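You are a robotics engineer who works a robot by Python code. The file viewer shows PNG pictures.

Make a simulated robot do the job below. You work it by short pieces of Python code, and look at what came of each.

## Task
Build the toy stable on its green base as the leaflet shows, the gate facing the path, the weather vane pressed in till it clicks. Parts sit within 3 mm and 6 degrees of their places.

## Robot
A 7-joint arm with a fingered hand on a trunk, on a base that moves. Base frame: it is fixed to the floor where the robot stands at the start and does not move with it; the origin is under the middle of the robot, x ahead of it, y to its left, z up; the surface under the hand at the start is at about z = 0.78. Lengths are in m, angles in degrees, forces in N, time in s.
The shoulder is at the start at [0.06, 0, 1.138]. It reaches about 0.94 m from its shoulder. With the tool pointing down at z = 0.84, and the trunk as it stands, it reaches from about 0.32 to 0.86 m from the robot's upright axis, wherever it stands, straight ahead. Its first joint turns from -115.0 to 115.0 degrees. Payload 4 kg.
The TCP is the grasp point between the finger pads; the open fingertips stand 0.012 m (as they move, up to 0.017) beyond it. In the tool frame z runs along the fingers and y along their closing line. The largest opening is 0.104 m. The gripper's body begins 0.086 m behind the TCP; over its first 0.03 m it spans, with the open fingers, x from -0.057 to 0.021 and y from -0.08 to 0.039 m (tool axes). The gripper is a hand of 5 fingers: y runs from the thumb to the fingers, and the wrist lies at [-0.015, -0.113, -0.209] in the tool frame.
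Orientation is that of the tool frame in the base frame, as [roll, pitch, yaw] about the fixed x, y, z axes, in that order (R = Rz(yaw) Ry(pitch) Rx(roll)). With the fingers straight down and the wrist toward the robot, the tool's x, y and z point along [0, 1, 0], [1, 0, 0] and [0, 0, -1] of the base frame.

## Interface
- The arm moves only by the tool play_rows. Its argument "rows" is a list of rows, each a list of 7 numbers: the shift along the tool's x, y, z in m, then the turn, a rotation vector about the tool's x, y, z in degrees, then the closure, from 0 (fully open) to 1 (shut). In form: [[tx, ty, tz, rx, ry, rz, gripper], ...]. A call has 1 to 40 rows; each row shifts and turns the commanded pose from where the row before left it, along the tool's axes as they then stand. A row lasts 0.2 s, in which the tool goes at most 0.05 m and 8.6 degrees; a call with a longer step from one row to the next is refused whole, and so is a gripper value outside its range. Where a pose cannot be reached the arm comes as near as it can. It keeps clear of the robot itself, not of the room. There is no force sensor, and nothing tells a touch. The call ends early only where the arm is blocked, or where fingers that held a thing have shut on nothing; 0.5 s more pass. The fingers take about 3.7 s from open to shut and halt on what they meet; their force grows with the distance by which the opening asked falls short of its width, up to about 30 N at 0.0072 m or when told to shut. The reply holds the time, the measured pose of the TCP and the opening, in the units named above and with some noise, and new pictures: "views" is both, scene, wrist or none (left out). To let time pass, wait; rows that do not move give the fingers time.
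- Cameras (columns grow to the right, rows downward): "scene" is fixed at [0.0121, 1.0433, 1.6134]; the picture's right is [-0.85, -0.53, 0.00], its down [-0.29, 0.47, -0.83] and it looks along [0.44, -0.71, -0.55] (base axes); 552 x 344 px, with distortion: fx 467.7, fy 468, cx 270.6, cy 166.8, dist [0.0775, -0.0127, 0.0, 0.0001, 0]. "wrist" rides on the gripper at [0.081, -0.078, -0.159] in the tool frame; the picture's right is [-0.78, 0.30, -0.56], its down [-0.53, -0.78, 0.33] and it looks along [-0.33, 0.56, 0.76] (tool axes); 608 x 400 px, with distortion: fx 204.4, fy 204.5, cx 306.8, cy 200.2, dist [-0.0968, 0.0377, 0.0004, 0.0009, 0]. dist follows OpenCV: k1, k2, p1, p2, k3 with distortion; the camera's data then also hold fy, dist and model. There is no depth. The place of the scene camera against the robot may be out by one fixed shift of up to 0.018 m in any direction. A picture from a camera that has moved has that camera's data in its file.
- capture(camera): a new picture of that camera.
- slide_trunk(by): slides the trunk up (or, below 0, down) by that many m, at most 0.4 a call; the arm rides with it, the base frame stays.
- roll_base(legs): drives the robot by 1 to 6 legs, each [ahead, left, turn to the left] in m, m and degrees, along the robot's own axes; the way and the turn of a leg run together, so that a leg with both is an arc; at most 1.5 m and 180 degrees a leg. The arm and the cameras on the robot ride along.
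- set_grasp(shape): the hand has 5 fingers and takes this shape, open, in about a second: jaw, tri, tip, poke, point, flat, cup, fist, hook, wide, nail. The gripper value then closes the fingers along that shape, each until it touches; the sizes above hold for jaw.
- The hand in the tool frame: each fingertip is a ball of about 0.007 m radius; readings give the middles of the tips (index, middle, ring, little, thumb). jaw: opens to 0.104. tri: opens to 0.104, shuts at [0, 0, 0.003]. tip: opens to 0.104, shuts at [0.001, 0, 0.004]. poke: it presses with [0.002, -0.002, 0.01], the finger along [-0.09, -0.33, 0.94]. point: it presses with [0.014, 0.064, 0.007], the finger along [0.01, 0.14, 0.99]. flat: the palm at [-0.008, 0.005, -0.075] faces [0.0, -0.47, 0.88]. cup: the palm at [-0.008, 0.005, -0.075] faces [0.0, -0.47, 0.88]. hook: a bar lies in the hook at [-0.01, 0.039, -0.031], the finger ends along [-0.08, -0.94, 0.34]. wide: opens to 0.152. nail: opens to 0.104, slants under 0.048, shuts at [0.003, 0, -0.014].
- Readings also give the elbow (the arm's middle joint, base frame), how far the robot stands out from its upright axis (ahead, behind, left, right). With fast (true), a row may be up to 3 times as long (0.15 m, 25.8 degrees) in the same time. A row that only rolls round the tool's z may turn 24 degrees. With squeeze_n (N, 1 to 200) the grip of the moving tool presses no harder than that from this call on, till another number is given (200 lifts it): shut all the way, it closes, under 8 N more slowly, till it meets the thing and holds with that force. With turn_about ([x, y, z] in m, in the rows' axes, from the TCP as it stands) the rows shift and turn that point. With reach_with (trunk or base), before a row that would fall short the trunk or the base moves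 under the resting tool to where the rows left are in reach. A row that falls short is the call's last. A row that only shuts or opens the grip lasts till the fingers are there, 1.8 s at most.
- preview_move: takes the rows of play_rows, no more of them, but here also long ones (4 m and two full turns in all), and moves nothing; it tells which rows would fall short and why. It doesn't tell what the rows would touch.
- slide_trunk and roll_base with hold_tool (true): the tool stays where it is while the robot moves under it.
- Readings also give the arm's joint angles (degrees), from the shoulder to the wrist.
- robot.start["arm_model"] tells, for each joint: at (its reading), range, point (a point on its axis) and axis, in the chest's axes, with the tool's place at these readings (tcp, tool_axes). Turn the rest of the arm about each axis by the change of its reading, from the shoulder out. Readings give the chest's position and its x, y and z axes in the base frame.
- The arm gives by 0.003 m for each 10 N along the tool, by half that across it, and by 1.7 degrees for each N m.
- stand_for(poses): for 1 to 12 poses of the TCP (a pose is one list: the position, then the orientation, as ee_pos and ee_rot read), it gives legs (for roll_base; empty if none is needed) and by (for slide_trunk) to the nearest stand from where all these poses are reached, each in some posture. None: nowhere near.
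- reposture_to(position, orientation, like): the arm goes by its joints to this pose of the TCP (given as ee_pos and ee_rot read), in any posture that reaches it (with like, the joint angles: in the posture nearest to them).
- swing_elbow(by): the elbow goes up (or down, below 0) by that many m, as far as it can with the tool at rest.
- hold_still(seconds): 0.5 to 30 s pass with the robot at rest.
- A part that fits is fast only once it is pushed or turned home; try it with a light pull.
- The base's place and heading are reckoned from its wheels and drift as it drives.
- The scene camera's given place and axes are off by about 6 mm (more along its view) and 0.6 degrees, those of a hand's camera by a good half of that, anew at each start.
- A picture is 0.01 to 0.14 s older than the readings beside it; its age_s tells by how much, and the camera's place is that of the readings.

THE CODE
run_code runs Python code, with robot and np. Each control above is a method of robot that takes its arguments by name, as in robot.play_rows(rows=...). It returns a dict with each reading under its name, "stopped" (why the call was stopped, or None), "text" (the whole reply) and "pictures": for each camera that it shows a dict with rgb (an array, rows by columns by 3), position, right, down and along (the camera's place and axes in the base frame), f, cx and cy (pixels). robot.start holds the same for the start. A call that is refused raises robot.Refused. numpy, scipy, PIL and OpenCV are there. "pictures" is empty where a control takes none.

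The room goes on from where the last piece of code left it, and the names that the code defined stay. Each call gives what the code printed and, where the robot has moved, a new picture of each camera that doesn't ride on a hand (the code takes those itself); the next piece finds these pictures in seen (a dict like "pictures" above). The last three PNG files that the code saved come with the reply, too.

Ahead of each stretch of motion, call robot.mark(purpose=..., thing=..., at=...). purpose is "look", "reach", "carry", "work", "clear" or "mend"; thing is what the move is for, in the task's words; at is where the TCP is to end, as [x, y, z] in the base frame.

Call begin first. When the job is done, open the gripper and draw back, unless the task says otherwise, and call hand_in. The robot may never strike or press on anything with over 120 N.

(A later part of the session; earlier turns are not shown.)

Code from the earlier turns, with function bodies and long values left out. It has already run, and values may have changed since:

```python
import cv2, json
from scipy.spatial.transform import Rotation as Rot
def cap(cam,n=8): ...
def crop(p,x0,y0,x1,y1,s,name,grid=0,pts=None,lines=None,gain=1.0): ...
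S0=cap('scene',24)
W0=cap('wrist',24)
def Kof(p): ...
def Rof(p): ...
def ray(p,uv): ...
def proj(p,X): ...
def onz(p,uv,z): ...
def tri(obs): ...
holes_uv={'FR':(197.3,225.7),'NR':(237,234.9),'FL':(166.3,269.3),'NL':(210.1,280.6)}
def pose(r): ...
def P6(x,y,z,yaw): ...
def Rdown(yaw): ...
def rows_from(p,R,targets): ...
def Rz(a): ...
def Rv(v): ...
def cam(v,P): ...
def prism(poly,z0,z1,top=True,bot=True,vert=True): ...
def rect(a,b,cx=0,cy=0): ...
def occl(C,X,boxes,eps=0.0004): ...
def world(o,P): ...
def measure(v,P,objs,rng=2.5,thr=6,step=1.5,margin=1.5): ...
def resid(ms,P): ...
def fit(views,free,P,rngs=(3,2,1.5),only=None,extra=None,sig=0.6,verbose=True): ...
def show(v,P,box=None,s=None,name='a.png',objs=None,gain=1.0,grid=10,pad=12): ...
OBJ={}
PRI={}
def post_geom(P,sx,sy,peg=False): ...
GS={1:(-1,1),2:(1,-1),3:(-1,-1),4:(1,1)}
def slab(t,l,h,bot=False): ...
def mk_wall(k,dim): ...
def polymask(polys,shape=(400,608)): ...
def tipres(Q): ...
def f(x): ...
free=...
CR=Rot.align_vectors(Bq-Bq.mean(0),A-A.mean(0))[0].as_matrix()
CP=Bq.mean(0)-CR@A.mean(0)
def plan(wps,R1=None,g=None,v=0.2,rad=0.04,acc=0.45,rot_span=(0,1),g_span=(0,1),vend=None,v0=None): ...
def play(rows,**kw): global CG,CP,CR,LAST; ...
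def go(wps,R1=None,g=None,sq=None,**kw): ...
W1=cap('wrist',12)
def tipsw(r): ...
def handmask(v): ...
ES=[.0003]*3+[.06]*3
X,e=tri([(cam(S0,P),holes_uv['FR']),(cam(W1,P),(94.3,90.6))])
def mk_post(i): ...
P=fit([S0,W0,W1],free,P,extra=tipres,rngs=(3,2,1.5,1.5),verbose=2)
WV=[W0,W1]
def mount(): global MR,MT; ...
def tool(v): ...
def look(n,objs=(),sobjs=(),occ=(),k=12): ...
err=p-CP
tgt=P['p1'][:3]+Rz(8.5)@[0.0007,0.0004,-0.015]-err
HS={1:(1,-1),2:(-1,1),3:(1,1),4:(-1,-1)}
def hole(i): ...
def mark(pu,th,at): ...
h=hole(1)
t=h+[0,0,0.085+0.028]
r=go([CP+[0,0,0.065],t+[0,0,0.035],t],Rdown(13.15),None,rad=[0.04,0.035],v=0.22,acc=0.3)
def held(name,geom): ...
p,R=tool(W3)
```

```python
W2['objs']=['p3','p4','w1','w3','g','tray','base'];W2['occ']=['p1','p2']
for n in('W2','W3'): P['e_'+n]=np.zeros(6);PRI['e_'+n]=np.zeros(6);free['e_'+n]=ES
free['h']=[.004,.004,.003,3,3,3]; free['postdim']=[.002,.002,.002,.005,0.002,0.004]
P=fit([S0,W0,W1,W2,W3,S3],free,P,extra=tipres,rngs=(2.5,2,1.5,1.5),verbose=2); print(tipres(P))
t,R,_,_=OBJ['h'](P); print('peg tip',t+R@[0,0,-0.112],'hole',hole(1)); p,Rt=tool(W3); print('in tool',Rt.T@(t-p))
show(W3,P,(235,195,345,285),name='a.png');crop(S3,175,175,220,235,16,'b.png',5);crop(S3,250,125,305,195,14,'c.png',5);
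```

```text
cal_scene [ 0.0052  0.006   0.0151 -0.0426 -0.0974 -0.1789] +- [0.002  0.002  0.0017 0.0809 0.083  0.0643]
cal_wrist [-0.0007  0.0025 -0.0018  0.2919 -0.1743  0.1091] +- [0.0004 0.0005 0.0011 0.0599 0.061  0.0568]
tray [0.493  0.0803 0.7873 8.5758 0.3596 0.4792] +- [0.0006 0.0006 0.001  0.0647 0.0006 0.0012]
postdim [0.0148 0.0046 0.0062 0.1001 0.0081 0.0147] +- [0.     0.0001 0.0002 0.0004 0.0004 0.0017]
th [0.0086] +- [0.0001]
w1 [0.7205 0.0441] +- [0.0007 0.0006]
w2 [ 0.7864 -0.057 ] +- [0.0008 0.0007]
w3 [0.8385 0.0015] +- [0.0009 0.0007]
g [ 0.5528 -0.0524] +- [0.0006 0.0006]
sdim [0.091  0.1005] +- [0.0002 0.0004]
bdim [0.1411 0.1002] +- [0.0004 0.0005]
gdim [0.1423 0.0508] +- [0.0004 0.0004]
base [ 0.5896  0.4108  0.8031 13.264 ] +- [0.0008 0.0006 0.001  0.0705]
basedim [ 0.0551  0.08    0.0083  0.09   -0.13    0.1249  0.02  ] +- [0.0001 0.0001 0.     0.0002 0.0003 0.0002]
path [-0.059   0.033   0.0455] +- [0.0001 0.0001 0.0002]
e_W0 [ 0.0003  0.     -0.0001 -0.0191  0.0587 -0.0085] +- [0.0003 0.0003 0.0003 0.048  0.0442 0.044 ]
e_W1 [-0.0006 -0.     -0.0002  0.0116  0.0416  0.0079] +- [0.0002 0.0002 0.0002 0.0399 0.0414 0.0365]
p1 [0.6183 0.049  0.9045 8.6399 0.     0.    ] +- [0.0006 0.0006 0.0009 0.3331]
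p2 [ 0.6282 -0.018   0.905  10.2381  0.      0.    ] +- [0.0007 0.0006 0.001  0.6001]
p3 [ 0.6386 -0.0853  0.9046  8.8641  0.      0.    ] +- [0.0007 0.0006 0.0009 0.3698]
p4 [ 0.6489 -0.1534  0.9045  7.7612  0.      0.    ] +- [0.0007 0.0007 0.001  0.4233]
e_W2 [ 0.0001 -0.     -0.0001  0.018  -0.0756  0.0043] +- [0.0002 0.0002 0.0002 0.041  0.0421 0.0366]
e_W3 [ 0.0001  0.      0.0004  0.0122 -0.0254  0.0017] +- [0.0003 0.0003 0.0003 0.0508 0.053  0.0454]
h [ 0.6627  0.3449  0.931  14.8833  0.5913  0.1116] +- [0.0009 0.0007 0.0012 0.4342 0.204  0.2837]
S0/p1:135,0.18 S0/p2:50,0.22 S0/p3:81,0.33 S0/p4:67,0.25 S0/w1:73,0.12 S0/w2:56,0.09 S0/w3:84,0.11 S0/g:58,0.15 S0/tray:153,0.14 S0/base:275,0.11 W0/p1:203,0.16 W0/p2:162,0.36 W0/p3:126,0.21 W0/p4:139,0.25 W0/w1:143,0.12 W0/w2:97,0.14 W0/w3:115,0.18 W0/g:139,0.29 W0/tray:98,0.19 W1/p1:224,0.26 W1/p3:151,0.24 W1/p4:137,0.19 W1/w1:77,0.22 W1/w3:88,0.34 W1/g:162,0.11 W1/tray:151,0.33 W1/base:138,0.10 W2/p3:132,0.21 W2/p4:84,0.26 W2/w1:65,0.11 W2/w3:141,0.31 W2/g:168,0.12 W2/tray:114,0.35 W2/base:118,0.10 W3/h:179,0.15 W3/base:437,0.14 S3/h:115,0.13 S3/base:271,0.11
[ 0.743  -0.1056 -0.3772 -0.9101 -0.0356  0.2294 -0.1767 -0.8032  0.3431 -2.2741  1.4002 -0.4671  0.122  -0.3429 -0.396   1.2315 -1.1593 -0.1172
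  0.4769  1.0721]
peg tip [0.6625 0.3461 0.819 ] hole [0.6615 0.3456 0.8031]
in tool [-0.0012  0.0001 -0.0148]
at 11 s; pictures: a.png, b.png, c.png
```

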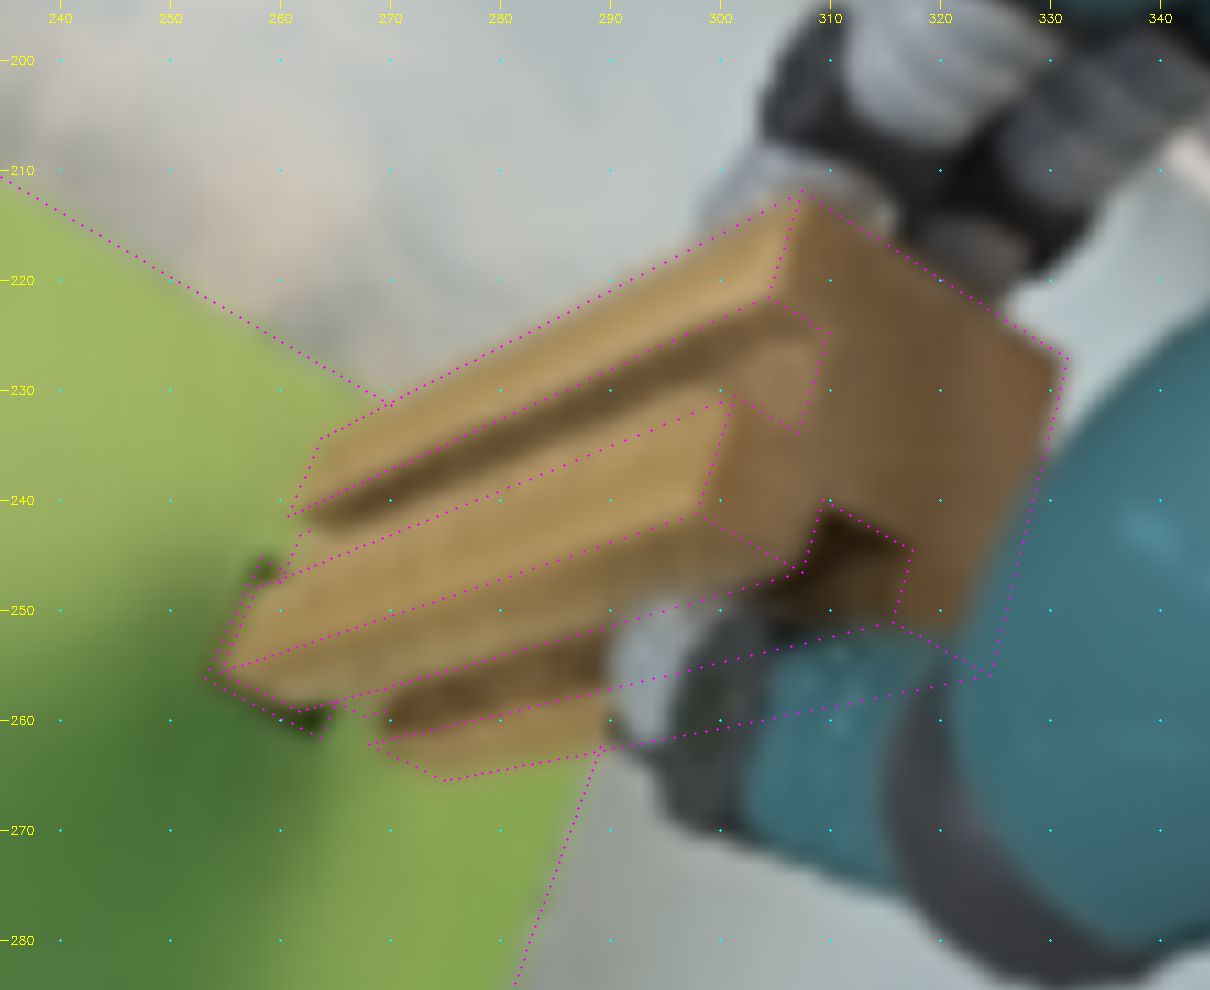

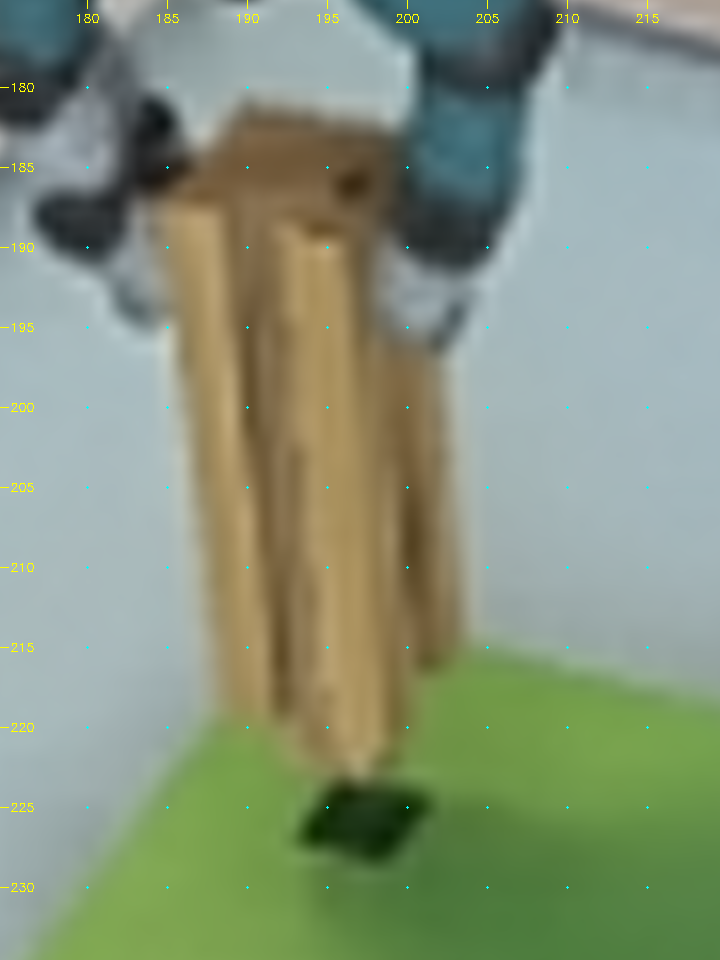

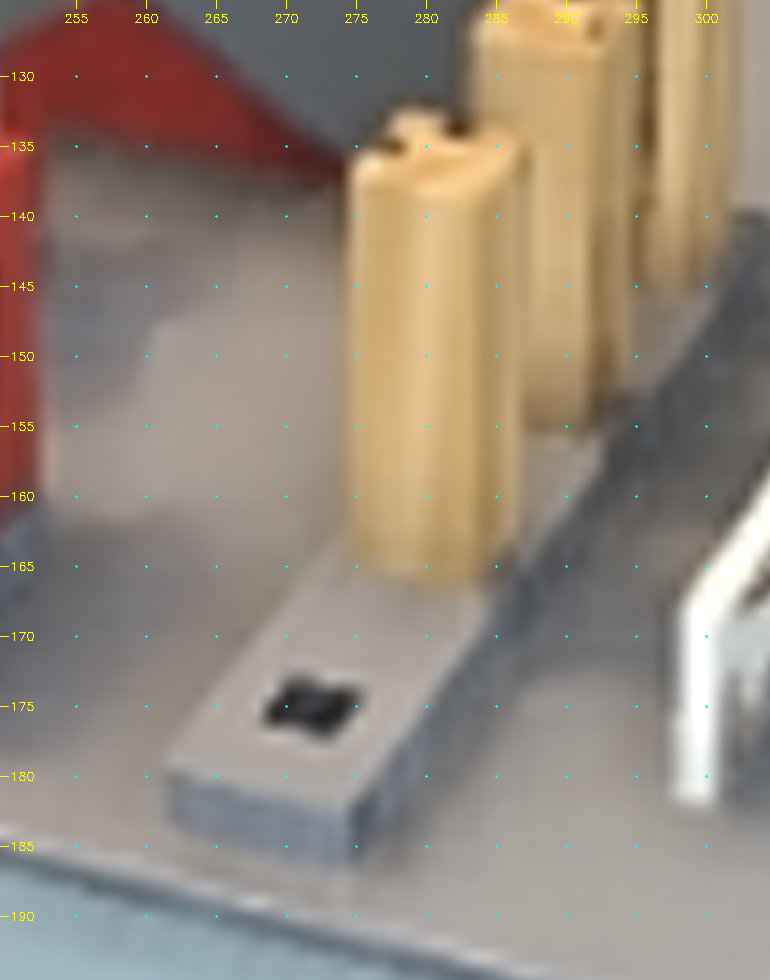

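```python
def aim(t,R,tg,Rg):
    """commanded tool pose that takes the held part from (t,R) to (tg,Rg)"""
    D=Rg@R.T; return tg+D@(CP-t),D@CR
def insert(tg,Rg,first=0.008,v=0.035,obj='h',over=0.0):
    t,R,_,_=OBJ[obj](P); q,Q=aim(t,R,np.array(tg),Rg); q=q-[0,0,over]
    mid=np.r_[q[:2],CP[2]-first]; L=np.linalg.norm(mid-CP)+mid[2]-q[2]
    return go([mid,q],Q,None,v=v,rad=0.002,acc=0.12,rot_span=(0,np.linalg.norm(mid-CP)/L))
def fitheld(w,s,objs=('h',),sg=[.003,.003,.003,3,3,3],base=False,rngs=(2.5,2,1.5),extra=None):
    global P
    n='e_'+w['name'];P[n]=np.zeros(6);PRI[n]=np.zeros(6); fr={o:sg for o in objs}; fr[n]=ES
    if base: fr['base']=[.002,.002,0,1]
    P=fit([w,s],fr,P,rngs=rngs,verbose=2,extra=extra)
def setpose(name,t,R):
    z=R[:,2]; ax=np.cross([0,0,1],z); ax=ax/max(1e-12,np.linalg.norm(ax))*np.degrees(np.arccos(np.clip(z[2],-1,1))); Y=Rv(ax).T@R
    P[name]=np.r_[t,np.degrees(np.arctan2(Y[1,0],Y[0,0])),ax[:2]]
def ride(w0,w1,name='h'):
    p0,R0=tool(w0);p1,R1=tool(w1);t,R,_,_=OBJ[name](P);D=R1@R0.T; setpose(name,p1+D@(t-p0),D@R); print('expected',P[name])
insert(hole(1)+[0,0,0.1],Rz(P['base'][3]),over=0.0003)
look(4,['h','base'],['h','base']); ride(W3,W4); fitheld(W4,S4); print(hole(1),LAST['fingertips'])
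show(W4,P,(235,195,345,285),name='a.png');show(S4,P,(170,175,250,245),name='b.png');
```

```text
t 13.2 n 6 stopped None pos [0.6616 0.346  0.8895] err mm [0.4052 0.0946 1.5188] rot err [ 0.42 -0.04  0.27] w 0.0234
tool by camera [0.6615 0.3457 0.8899] err mm [ 0.3551 -0.225   1.9002] [0.39 0.09 0.27]
expected [ 0.6619  0.3445  0.9048 13.4547  0.2443 -0.0967]
h [ 0.6619  0.3453  0.9029 13.7232  0.4309  0.0502] +- [0.0005 0.0003 0.0008 0.4475 0.1931 0.2642]
e_W4 [ 0.0002  0.0008 -0.0014  0.0778 -0.0094 -0.032 ] +- [0.0002 0.0002 0.0001 0.0396 0.0427 0.0278]
W4/h:171,0.13 W4/base:400,0.13 S4/h:107,0.12 S4/base:263,0.11
[0.6615 0.3456 0.8031] [[0.008, 0.0185, 0.0037], [-0.0093, 0.0182, 0.005], [-0.025, -0.0053, -0.0657], [-0.037, -0.0061, -0.0703], [0.0009, -0.02, 0.0026]]
at 13 s; pictures: scene, a.png, b.png
```

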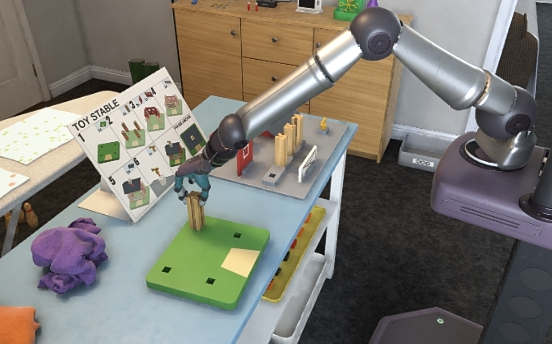

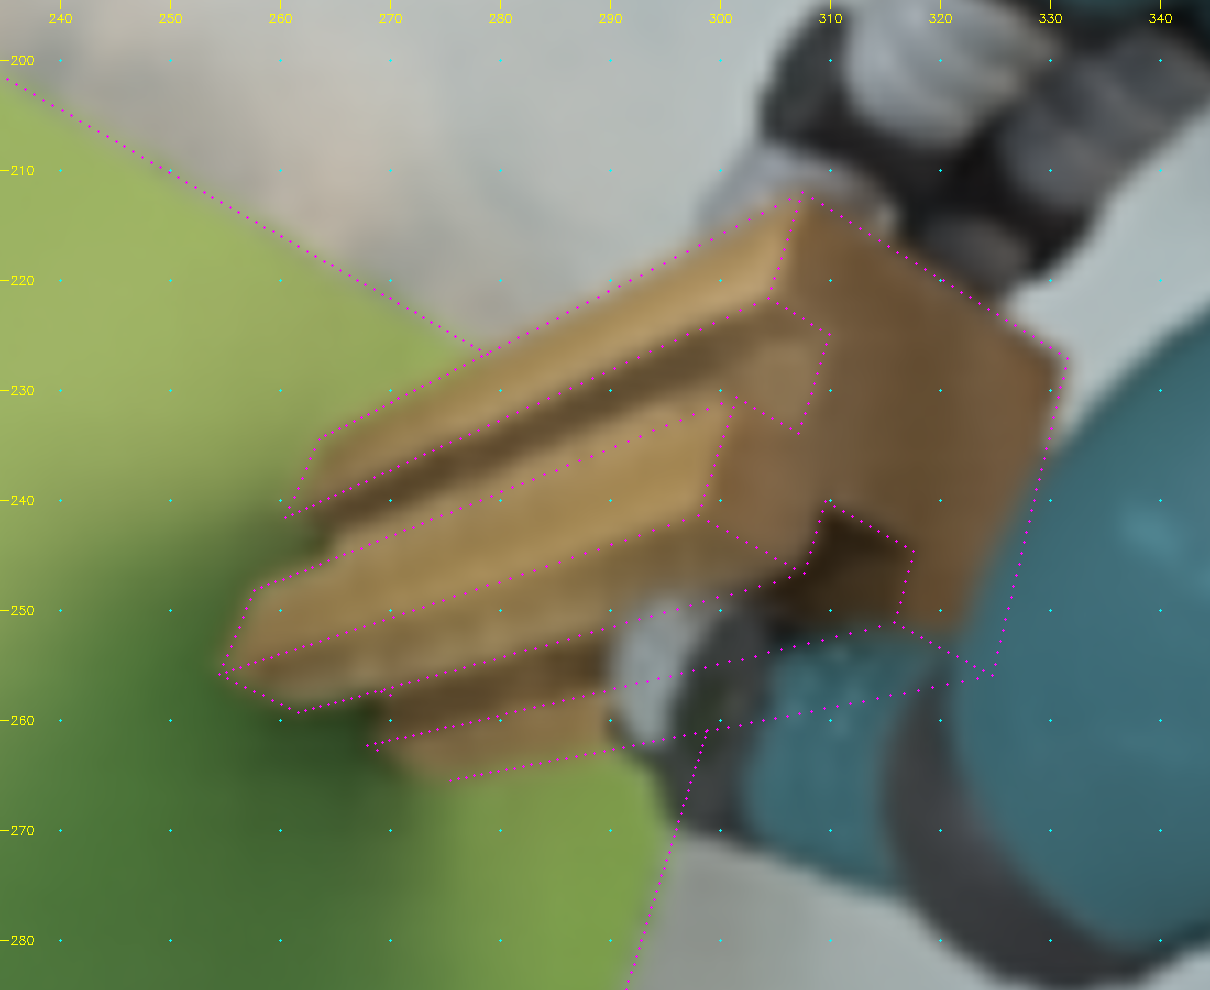

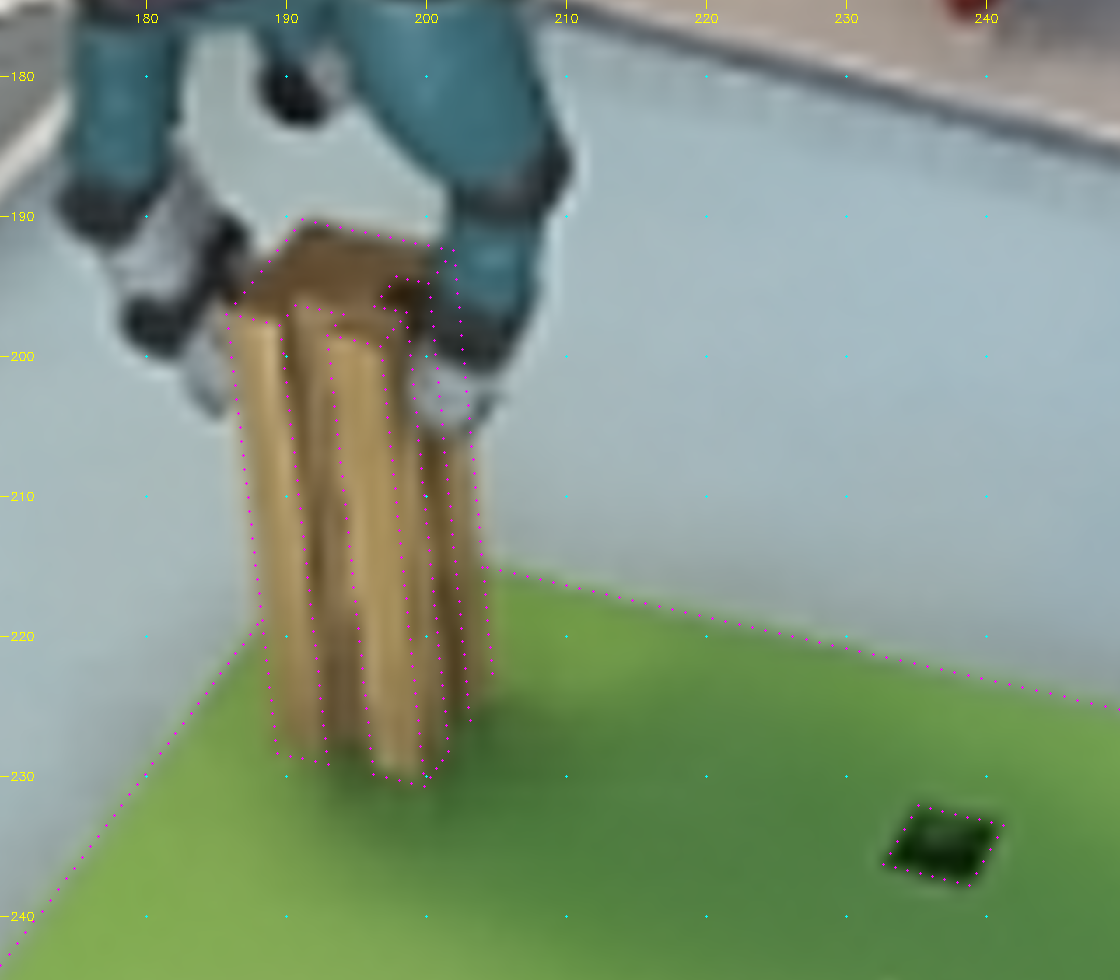

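```python
ES=[.0006]*3+[.1]*3
def mk_set(i):
    held('q%d'%i,lambda P:post_geom(P,*GS[i])); P['q%d'%i]=np.r_[hole(i)+[0,0,0.1],P['base'][3],0,0]
for i in range(1,5): mk_set(i)
mark('clear','first post',CP+[0,0,0.04])
play([[0,0,0,0,0,0,0.54]])
tgt=P['p2'][:3]+Rz(8.55)@[-0.0013,0.0006,-0.015]-[0.0003,0.0005,0]
mark('reach','second post',tgt)
go([np.r_[CP[:2],0.965],np.r_[tgt[:2],0.965],tgt],Rdown(8.5),None,rad=[0.04,0.04],v=0.22,acc=0.3)
look(5,['p2','p3','p4','w1','w2','w3','g','tray','base','q1'],['q1','base'])
P['e_W5']=np.zeros(6);PRI['e_W5']=np.zeros(6)
P=fit([W5,S5,S0,W0],dict(e_W5=ES,p2=[.003,.003,.003,3,0,0],q1=[.002,.002,.002,2,2,2]),P,rngs=(2,1.5),verbose=2)
show(W5,P,(235,185,365,305),name='a.png',objs=['p2']);show(S5,P,(170,110,310,245),name='b.png');
```

```text
t 14.8 n 1 stopped None pos [0.663  0.3464 0.8888] err mm [1.8052 0.4946 0.8188] rot err [ 0.42 -0.04  0.27] w 0.0483
t 18.3 n 15 stopped None pos [ 0.6262 -0.02    0.8892] err mm [-0.3747 -1.8658 -0.7751] rot err [ 0.17  0.23 -0.1 ] w 0.0483
tool by camera [ 0.6259 -0.0185  0.8889] err mm [-0.6257 -0.3295 -1.0999] [0.15 0.39 0.17]
e_W5 [ 0.0007 -0.0007  0.0006  0.0781 -0.0762 -0.1162] +- [0.0001 0.0002 0.0001 0.0273 0.0362 0.027 ]
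p2 [ 0.6283 -0.0182  0.9052  9.8504  0.      0.    ] +- [0.0002 0.0001 0.0003 0.2929]
q1 [ 0.6616  0.3454  0.9034 14.0258 -0.3165 -0.536 ] +- [0.0011 0.0012 0.0012 0.9344 0.9336 0.8984]
W5/p2:145,0.16 W5/p3:8,0.66 W5/p4:103,0.18 W5/w1:172,0.12 W5/w2:47,0.19 W5/w3:180,0.22 W5/g:153,0.14 W5/tray:126,0.28 W5/base:19,0.19 S5/q1:145,0.14 S5/base:265,0.12 S0/p1:135,0.18 S0/p2:50,0.24 S0/p3:81,0.33 S0/p4:67,0.25 S0/w1:73,0.12 S0/w2:56,0.09 S0/w3:84,0.11 S0/g:58,0.15 S0/tray:153,0.14 S0/base:275,0.11 W0/p1:203,0.16 W0/p2:162,0.38 W0/p3:126,0.21 W0/p4:139,0.25 W0/w1:143,0.12 W0/w2:97,0.15 W0/w3:115,0.18 W0/g:139,0.29 W0/tray:98,0.19
at 18 s; pictures: scene, a.png, b.png
```

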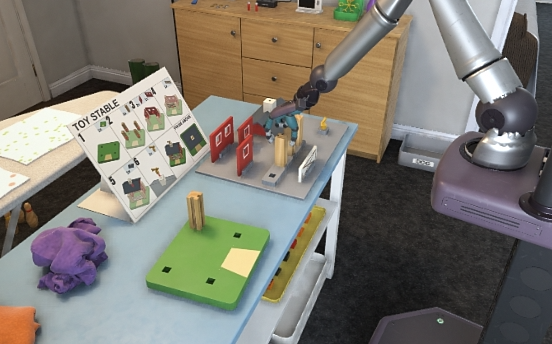

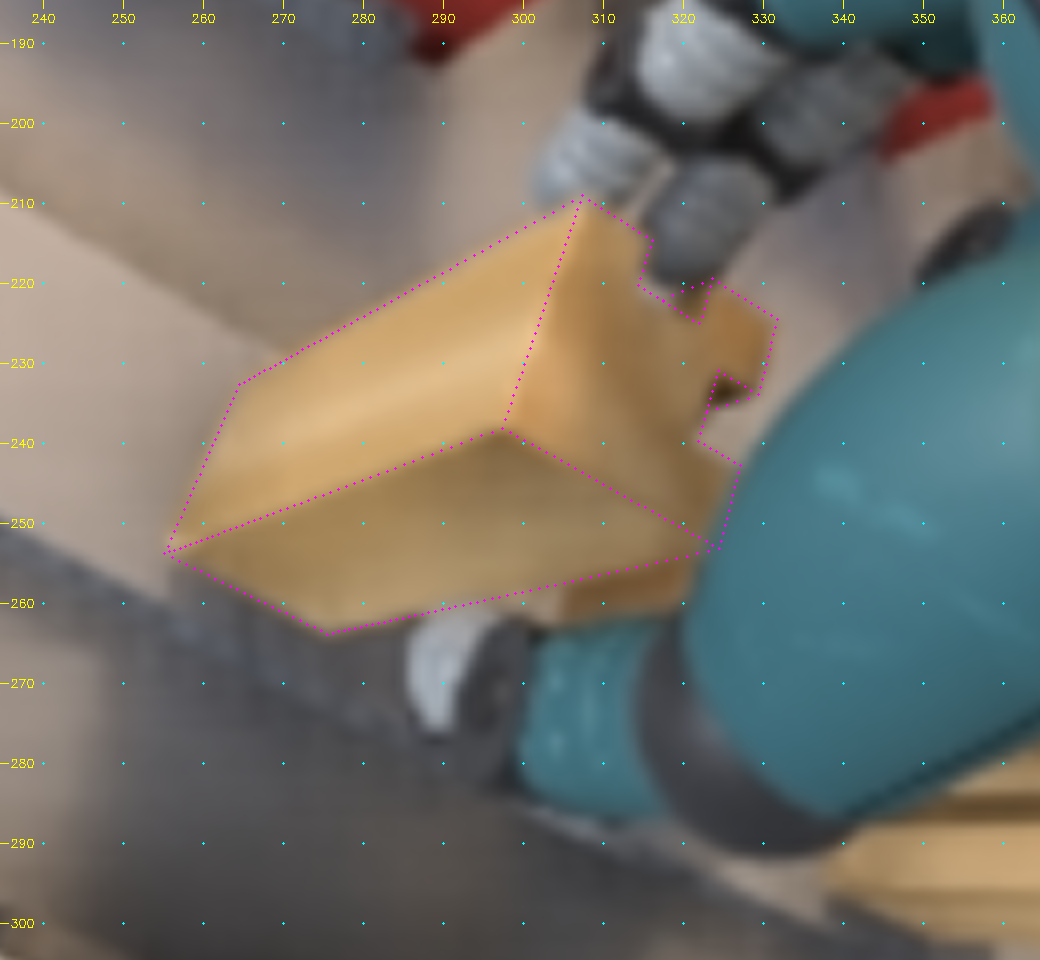

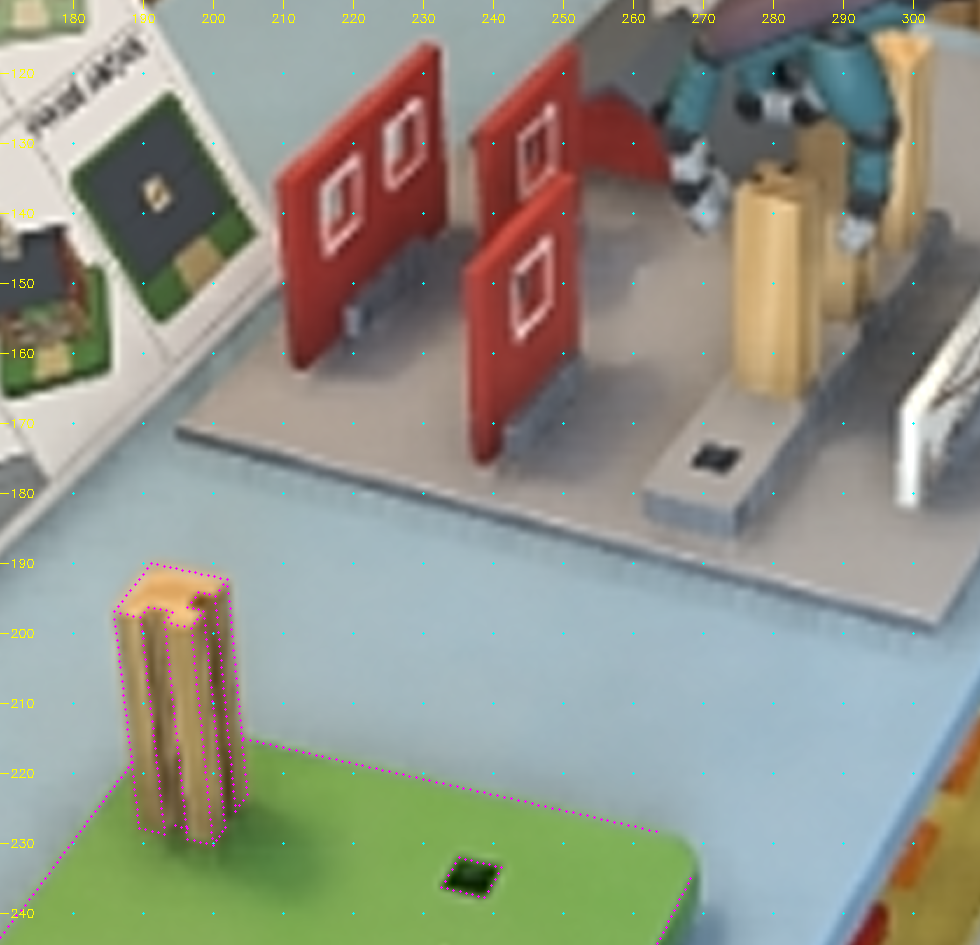

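```python
def vtool(v):
    p,R=tool(v); e=P.get('e_'+v['name'],np.zeros(6)); D=Rv(e[3:]); return v['position']+e[:3]+D@(p-v['position']),D@R
def carry_post(i,word,n,done,via=(),zl=0.065):
    r=play([[0,0,0,0,0,0,1.0]],squeeze_n=12); print(r['fingertips'])
    assert 0.02<r['width']<0.033
    h=hole(i); mark('carry',word,h+[0,0,0.085])
    off=P['p%d'%i][:3]-CP; dy=P['base'][3]-P['p%d'%i][3]
    t=h+[0,0,0.1+0.026]-Rz(dy)@off-[0.0003,0.001,0]
    r=go([CP+[0,0,zl],*via,t+[0,0,0.035],t],Rz(dy)@CR,None,rad=[0.04]+[0.06]*len(via)+[0.035],v=0.22,acc=0.3)
    w,s=look(n,['h','base']+done,['h','base'],occ=done)
    held('h',lambda P:post_geom(P,*GS[i],peg=False)); P['h']=np.r_[h+[0,0,0.126],P['base'][3],0,0]
    fitheld(w,s,rngs=(3,2,1.5,1.5))
    t,R,_,_=OBJ['h'](P); print('peg tip - hole',t+R@[0,0,-0.112]-h); p,Rt=vtool(w); print('in tool',Rt.T@(t-p),'arm err',p-CP)
    show(w,P,(235,195,345,285),name='a.png');show(s,P,name='b.png',objs=['h']);
carry_post(2,'second post',6,['q1'])
```

```text
t 20.6 n 1 stopped None pos [ 0.6264 -0.0197  0.8891] err mm [-0.1747 -1.5658 -0.8751] rot err [ 0.17  0.23 -0.1 ] w 0.0257
[[0.0091, 0.02, 0.0048], [-0.009, 0.0188, 0.0045], [-0.0257, -0.0059, -0.0631], [-0.0368, -0.0062, -0.0691], [0.0003, -0.0209, 0.0026]]
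t 24.9 n 17 stopped None pos [0.517  0.4752 0.915 ] err mm [1.2642 0.2111 1.0607] rot err [ 0.08  0.12 -0.21] w 0.0264
tool by camera [0.5171 0.4763 0.9156] err mm [1.3272 1.2678 1.6659] [ 0.06  0.17 -0.19]
h [ 0.5168  0.4754  0.9311 13.1813  0.5096 -0.0599] +- [0.0005 0.0004 0.0009 0.4175 0.1953 0.2133]
e_W6 [-0.0007 -0.001  -0.0007 -0.0408  0.021  -0.0517] +- [0.0003 0.0003 0.0003 0.0602 0.0656 0.0552]
W6/h:119,0.17 W6/base:265,0.15 S6/h:61,0.19 S6/base:232,0.12
peg tip - hole [-0.0008  0.0003  0.016 ]
in tool [ 0.0002  0.0006 -0.0162] arm err [0.0005 0.     0.001 ]
at 25 s; pictures: scene, a.png, b.png
```

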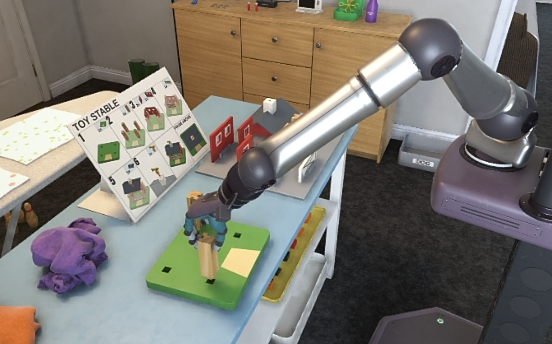

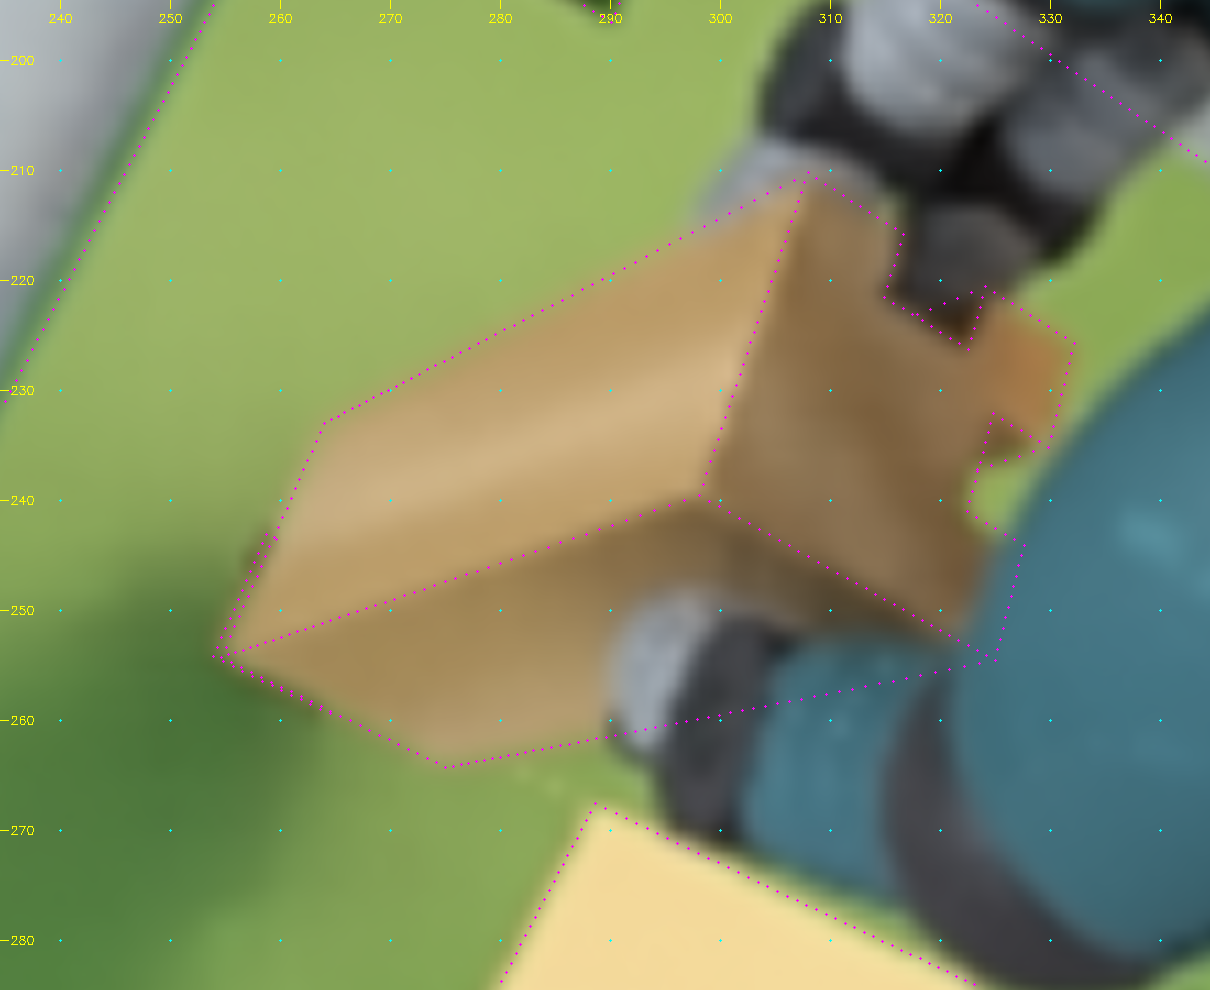

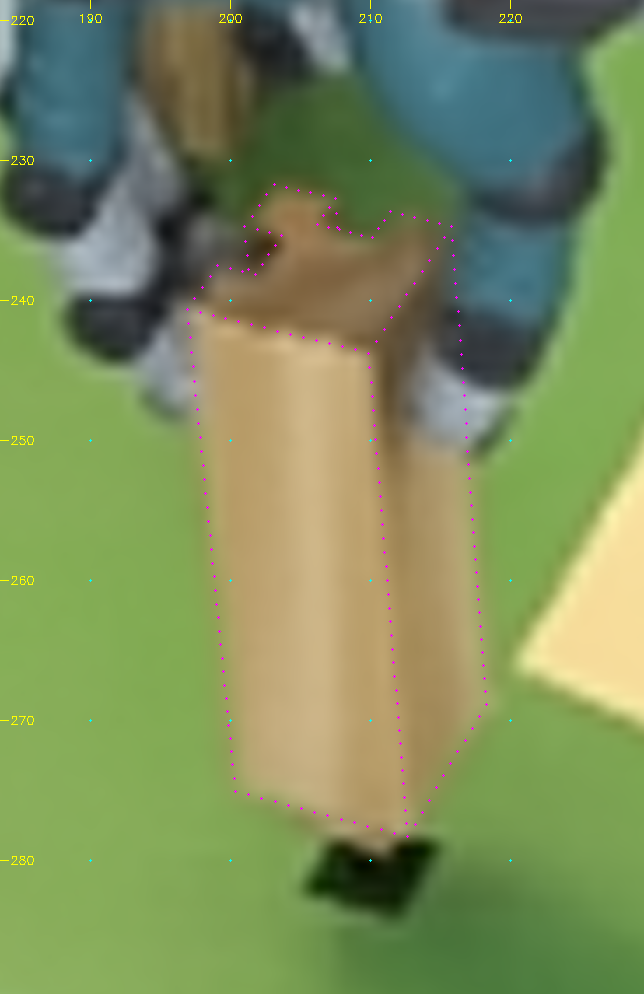

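```python
def seat_post(i,n,done):
    w0=WV[-1]
    insert(hole(i)+[0,0,0.1],Rz(P['base'][3]),over=0.0003)
    w,s=look(n,['h','base']+done,['h','base'],occ=done); ride(w0,w); fitheld(w,s); d=P['h'][:3]-hole(i)-[0,0,0.1]; print('off mm',d*1000,LAST['fingertips'])
    show(w,P,(235,195,345,285),name='a.png');show(s,P,name='b.png',objs=['h']); return d
d=seat_post(2,7,['q1'])
```

```text
t 26.4 n 6 stopped None pos [0.5179 0.4752 0.8878] err mm [ 1.2726 -0.3429  2.1331] rot err [ 0.22 -0.12 -0.1 ] w 0.0264
tool by camera [0.5162 0.4752 0.8881] err mm [-0.4037 -0.346   2.4269] [ 0.26 -0.13 -0.2 ]
expected [ 0.5157  0.4744  0.9037 13.2339  0.2048 -0.2997]
h [ 0.5172  0.4755  0.9039 13.2352  0.4219 -0.086 ] +- [0.0005 0.0004 0.0009 0.4129 0.1846 0.2005]
e_W7 [ 0.0003 -0.     -0.0006  0.019  -0.0688 -0.0324] +- [0.0003 0.0003 0.0003 0.0591 0.0678 0.0529]
W7/h:122,0.14 W7/base:261,0.15 S7/h:60,0.14 S7/base:219,0.12
off mm [-0.5446 -0.5472  0.7574] [[0.0091, 0.02, 0.0048], [-0.0088, 0.0186, 0.0025], [-0.0243, -0.0039, -0.0671], [-0.037, -0.0056, -0.0711], [0.0003, -0.0209, 0.0026]]
at 26 s; pictures: scene, a.png, b.png
```

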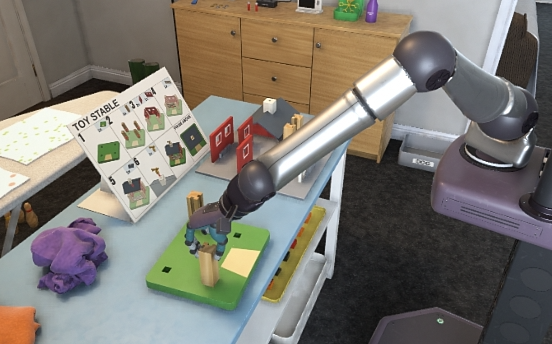

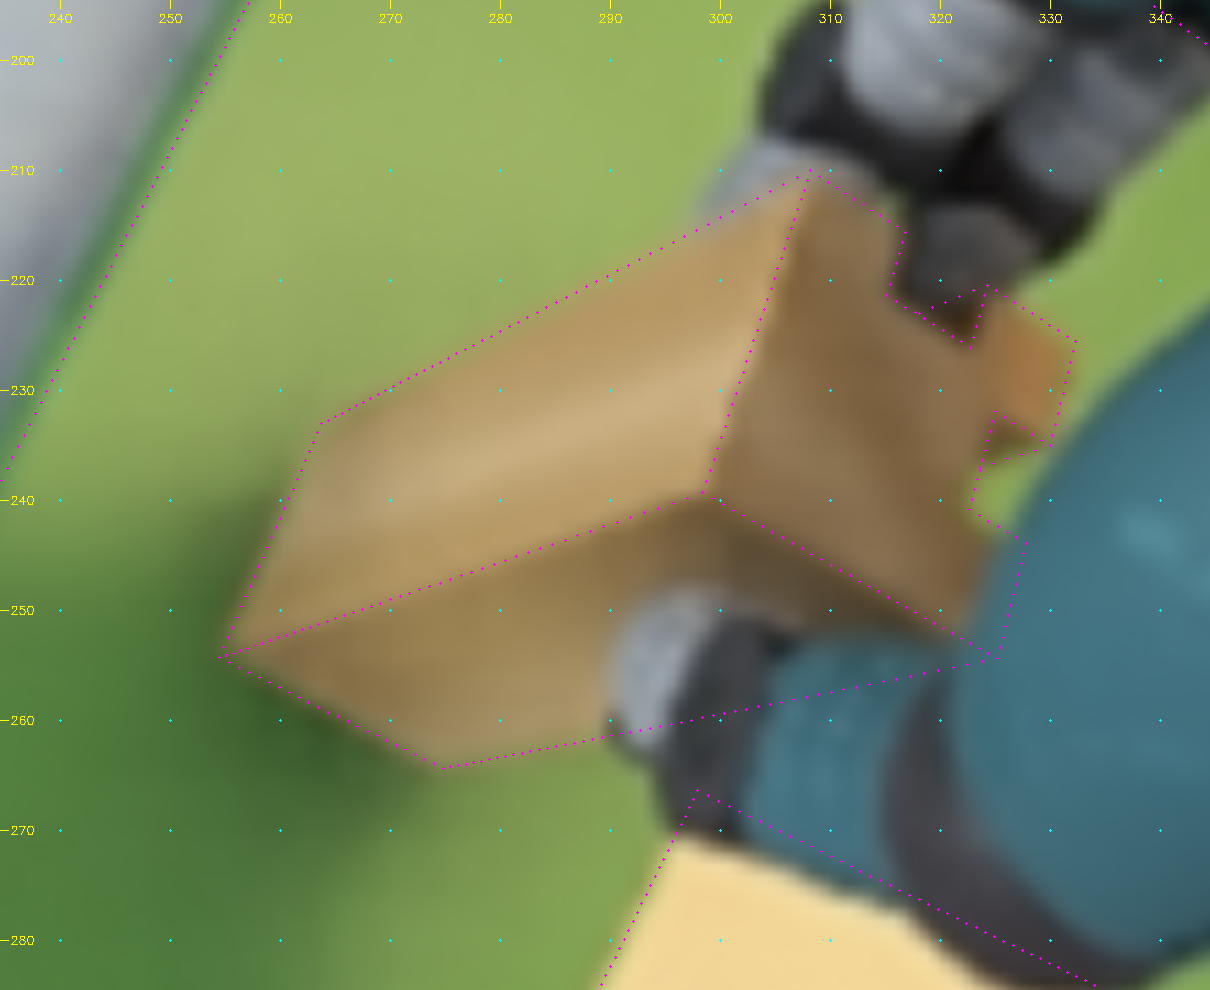

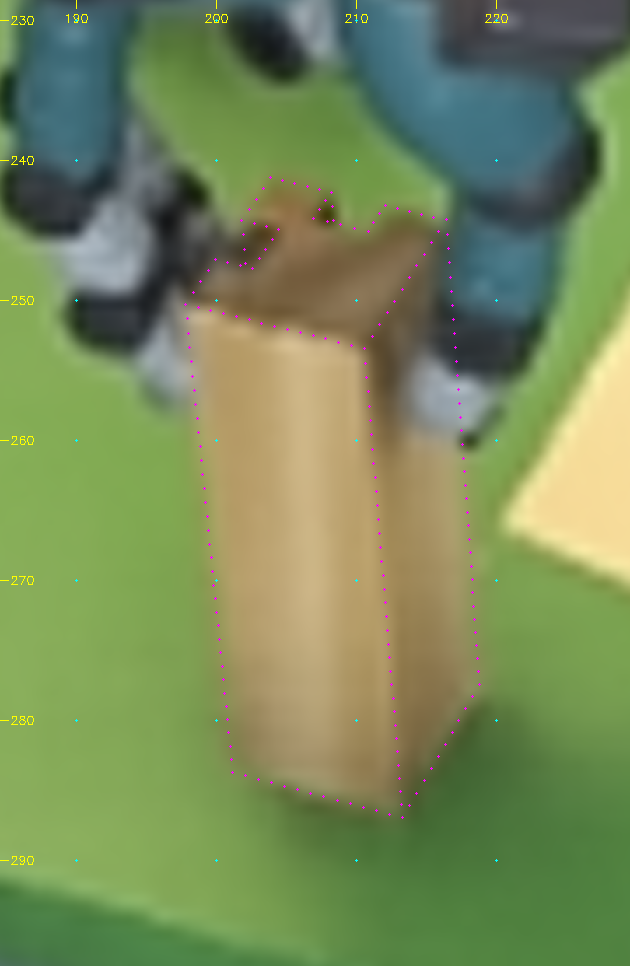

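```python
def reach_post(i,prev,word,n,offy,objs,done):
    global P
    mark('clear',prev,CP+[0,0,0.04])
    play([[0,0,0,0,0,0,0.54]])
    k='p%d'%i
    tgt=P[k][:3]+Rz(8.55)@[offy,0.0006,-0.015]-[0.0001,-0.0005,0]
    mark('reach',word,tgt)
    go([np.r_[CP[:2],0.965],np.r_[tgt[:2],0.965],tgt],Rdown(P[k][3]-0.5),None,rad=[0.04,0.04],v=0.24,acc=0.3)
    w,s=look(n,objs+['w1','w2','w3','g','tray'],done+['base'])
    e='e_W%d'%n;P[e]=np.zeros(6);PRI[e]=np.zeros(6); fr={e:ES,k:[.003,.003,.003,3,0,0]}; fr.update({o:[.002,.002,.002,2,2,2] for o in done})
    P=fit([w,s],fr,P,rngs=(2,1.5),verbose=2); p,R=vtool(w); d=R.T@(P[k][:3]-p); print('in tool',d,'arm err',p-CP)
    show(w,P,(235,185,365,305),name='a.png',objs=[k]);show(s,P,name='b.png',objs=done); return d
d=reach_post(3,'second post','third post',8,-0.0002,['p3','p4'],['q1','q2'])
```

```text
t 28.1 n 1 stopped None pos [0.5165 0.4758 0.8864] err mm [-0.1274  0.2571  0.7331] rot err [ 0.22 -0.12 -0.1 ] w 0.0481
t 33.0 n 19 stopped None pos [ 0.6382 -0.0847  0.89  ] err mm [-0.0615 -0.4502  0.3617] rot err [0.25 0.34 0.14] w 0.0481
tool by camera [ 0.6392 -0.0847  0.8896] err mm [ 0.9274 -0.4255 -0.0243] [0.28 0.32 0.12]
e_W8 [ 0.0002 -0.0001 -0.0003 -0.0348 -0.1343  0.0265] +- [0.0001 0.0002 0.0001 0.04   0.0346 0.0252]
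p3 [ 0.6387 -0.0856  0.9049  9.4191  0.      0.    ] +- [0.0004 0.0003 0.0007 0.3852]
q1 [ 0.6616  0.3454  0.9033 14.0661 -0.3453 -0.6438] +- [0.0011 0.0012 0.0012 0.9241 0.8772 0.8451]
q2 [ 0.5179  0.476   0.9029 14.1983 -0.479   0.1782] +- [0.001  0.0011 0.0014 0.9006 0.8763 0.685 ]
W8/p3:181,0.21 W8/p4:19,0.27 W8/w1:197,0.12 W8/w2:143,0.24 W8/w3:157,0.13 W8/g:148,0.14 W8/tray:159,0.25 S8/q1:145,0.14 S8/q2:86,0.16 S8/base:253,0.12
in tool [-0.0006 -0.0012 -0.0153] arm err [ 0.0015 -0.0005 -0.0001]
at 33 s; pictures: scene, a.png, b.png
```

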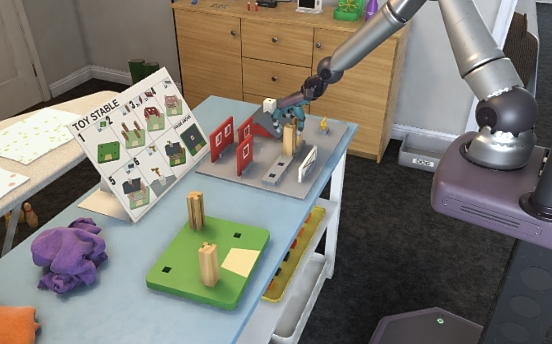

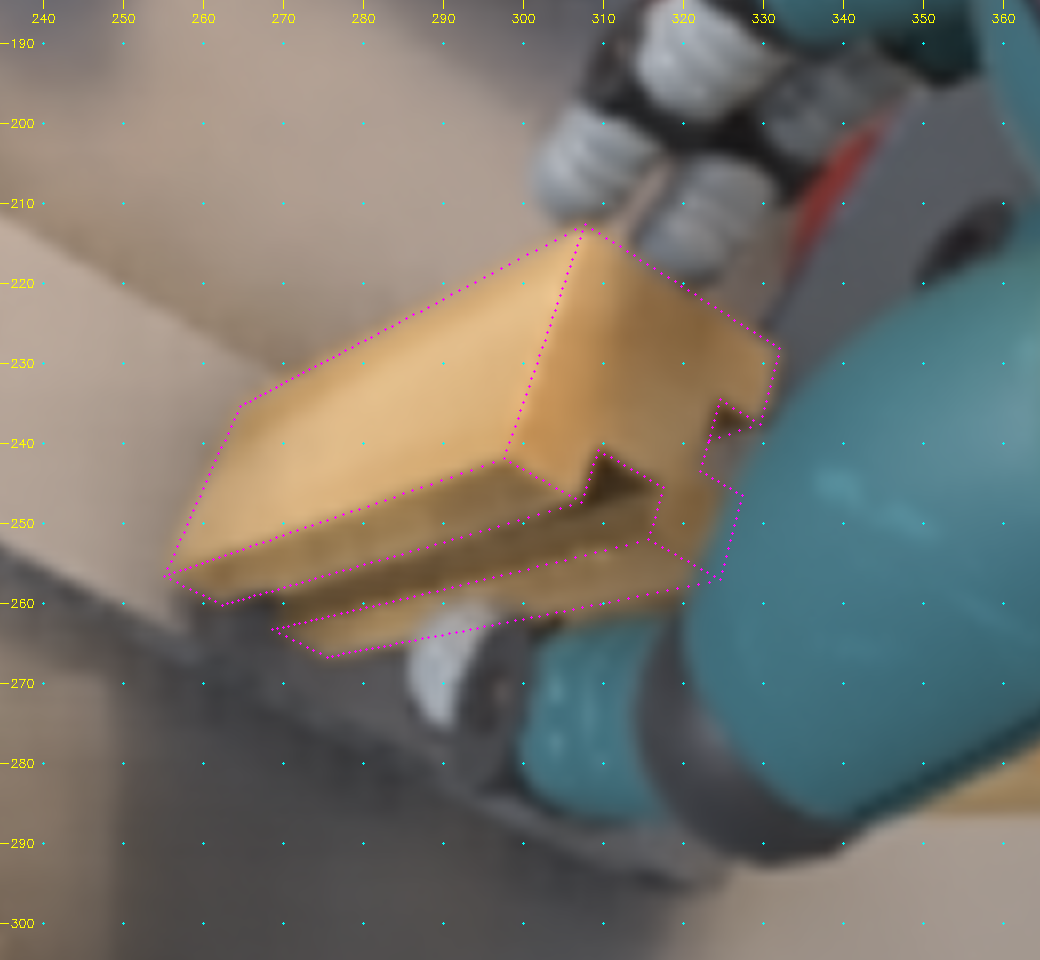

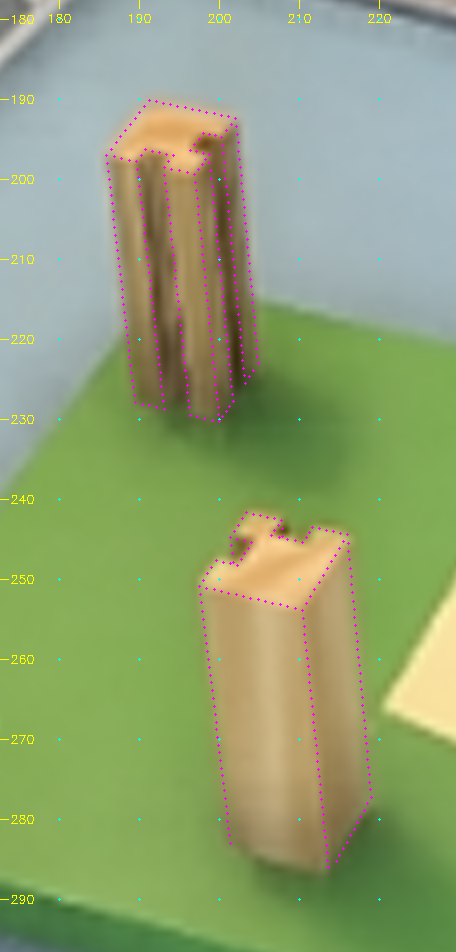

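```python
carry_post(3,'third post',9,['q1','q2'],via=[np.array([0.595,0.33,0.954])])
```

```text
t 35.0 n 1 stopped None pos [ 0.6381 -0.0846  0.8899] err mm [-0.1615 -0.3502  0.2617] rot err [0.25 0.34 0.14] w 0.0239
[[0.0083, 0.0181, 0.0041], [-0.0088, 0.0184, 0.003], [-0.0248, -0.0071, -0.0613], [-0.036, -0.007, -0.0667], [0.0004, -0.0203, 0.0029]]
t 39.9 n 19 stopped None pos [0.6242 0.502  0.9143] err mm [0.2398 0.3316 0.3713] rot err [0.08 0.12 0.19] w 0.0227
tool by camera [0.6239 0.5014 0.9149] err mm [-0.0975 -0.3167  1.0167] [0.17 0.19 0.18]
h [ 0.6242  0.5017  0.9293 12.2913 -0.9286  0.2474] +- [0.0006 0.0004 0.0009 0.3948 0.1751 0.2591]
e_W9 [-0.0002  0.0011 -0.0011 -0.1035 -0.115   0.0261] +- [0.0002 0.0002 0.0003 0.044  0.0548 0.0354]
W9/h:139,0.16 W9/base:162,0.22 W9/q1:190,0.36 W9/q2:203,0.45 S9/h:86,0.19 S9/base:229,0.14
peg tip - hole [-0.001  -0.0014  0.0142]
in tool [-0.0006  0.     -0.0152] arm err [0.0001 0.0006 0.0002]
at 40 s; pictures: scene, a.png, b.png
```

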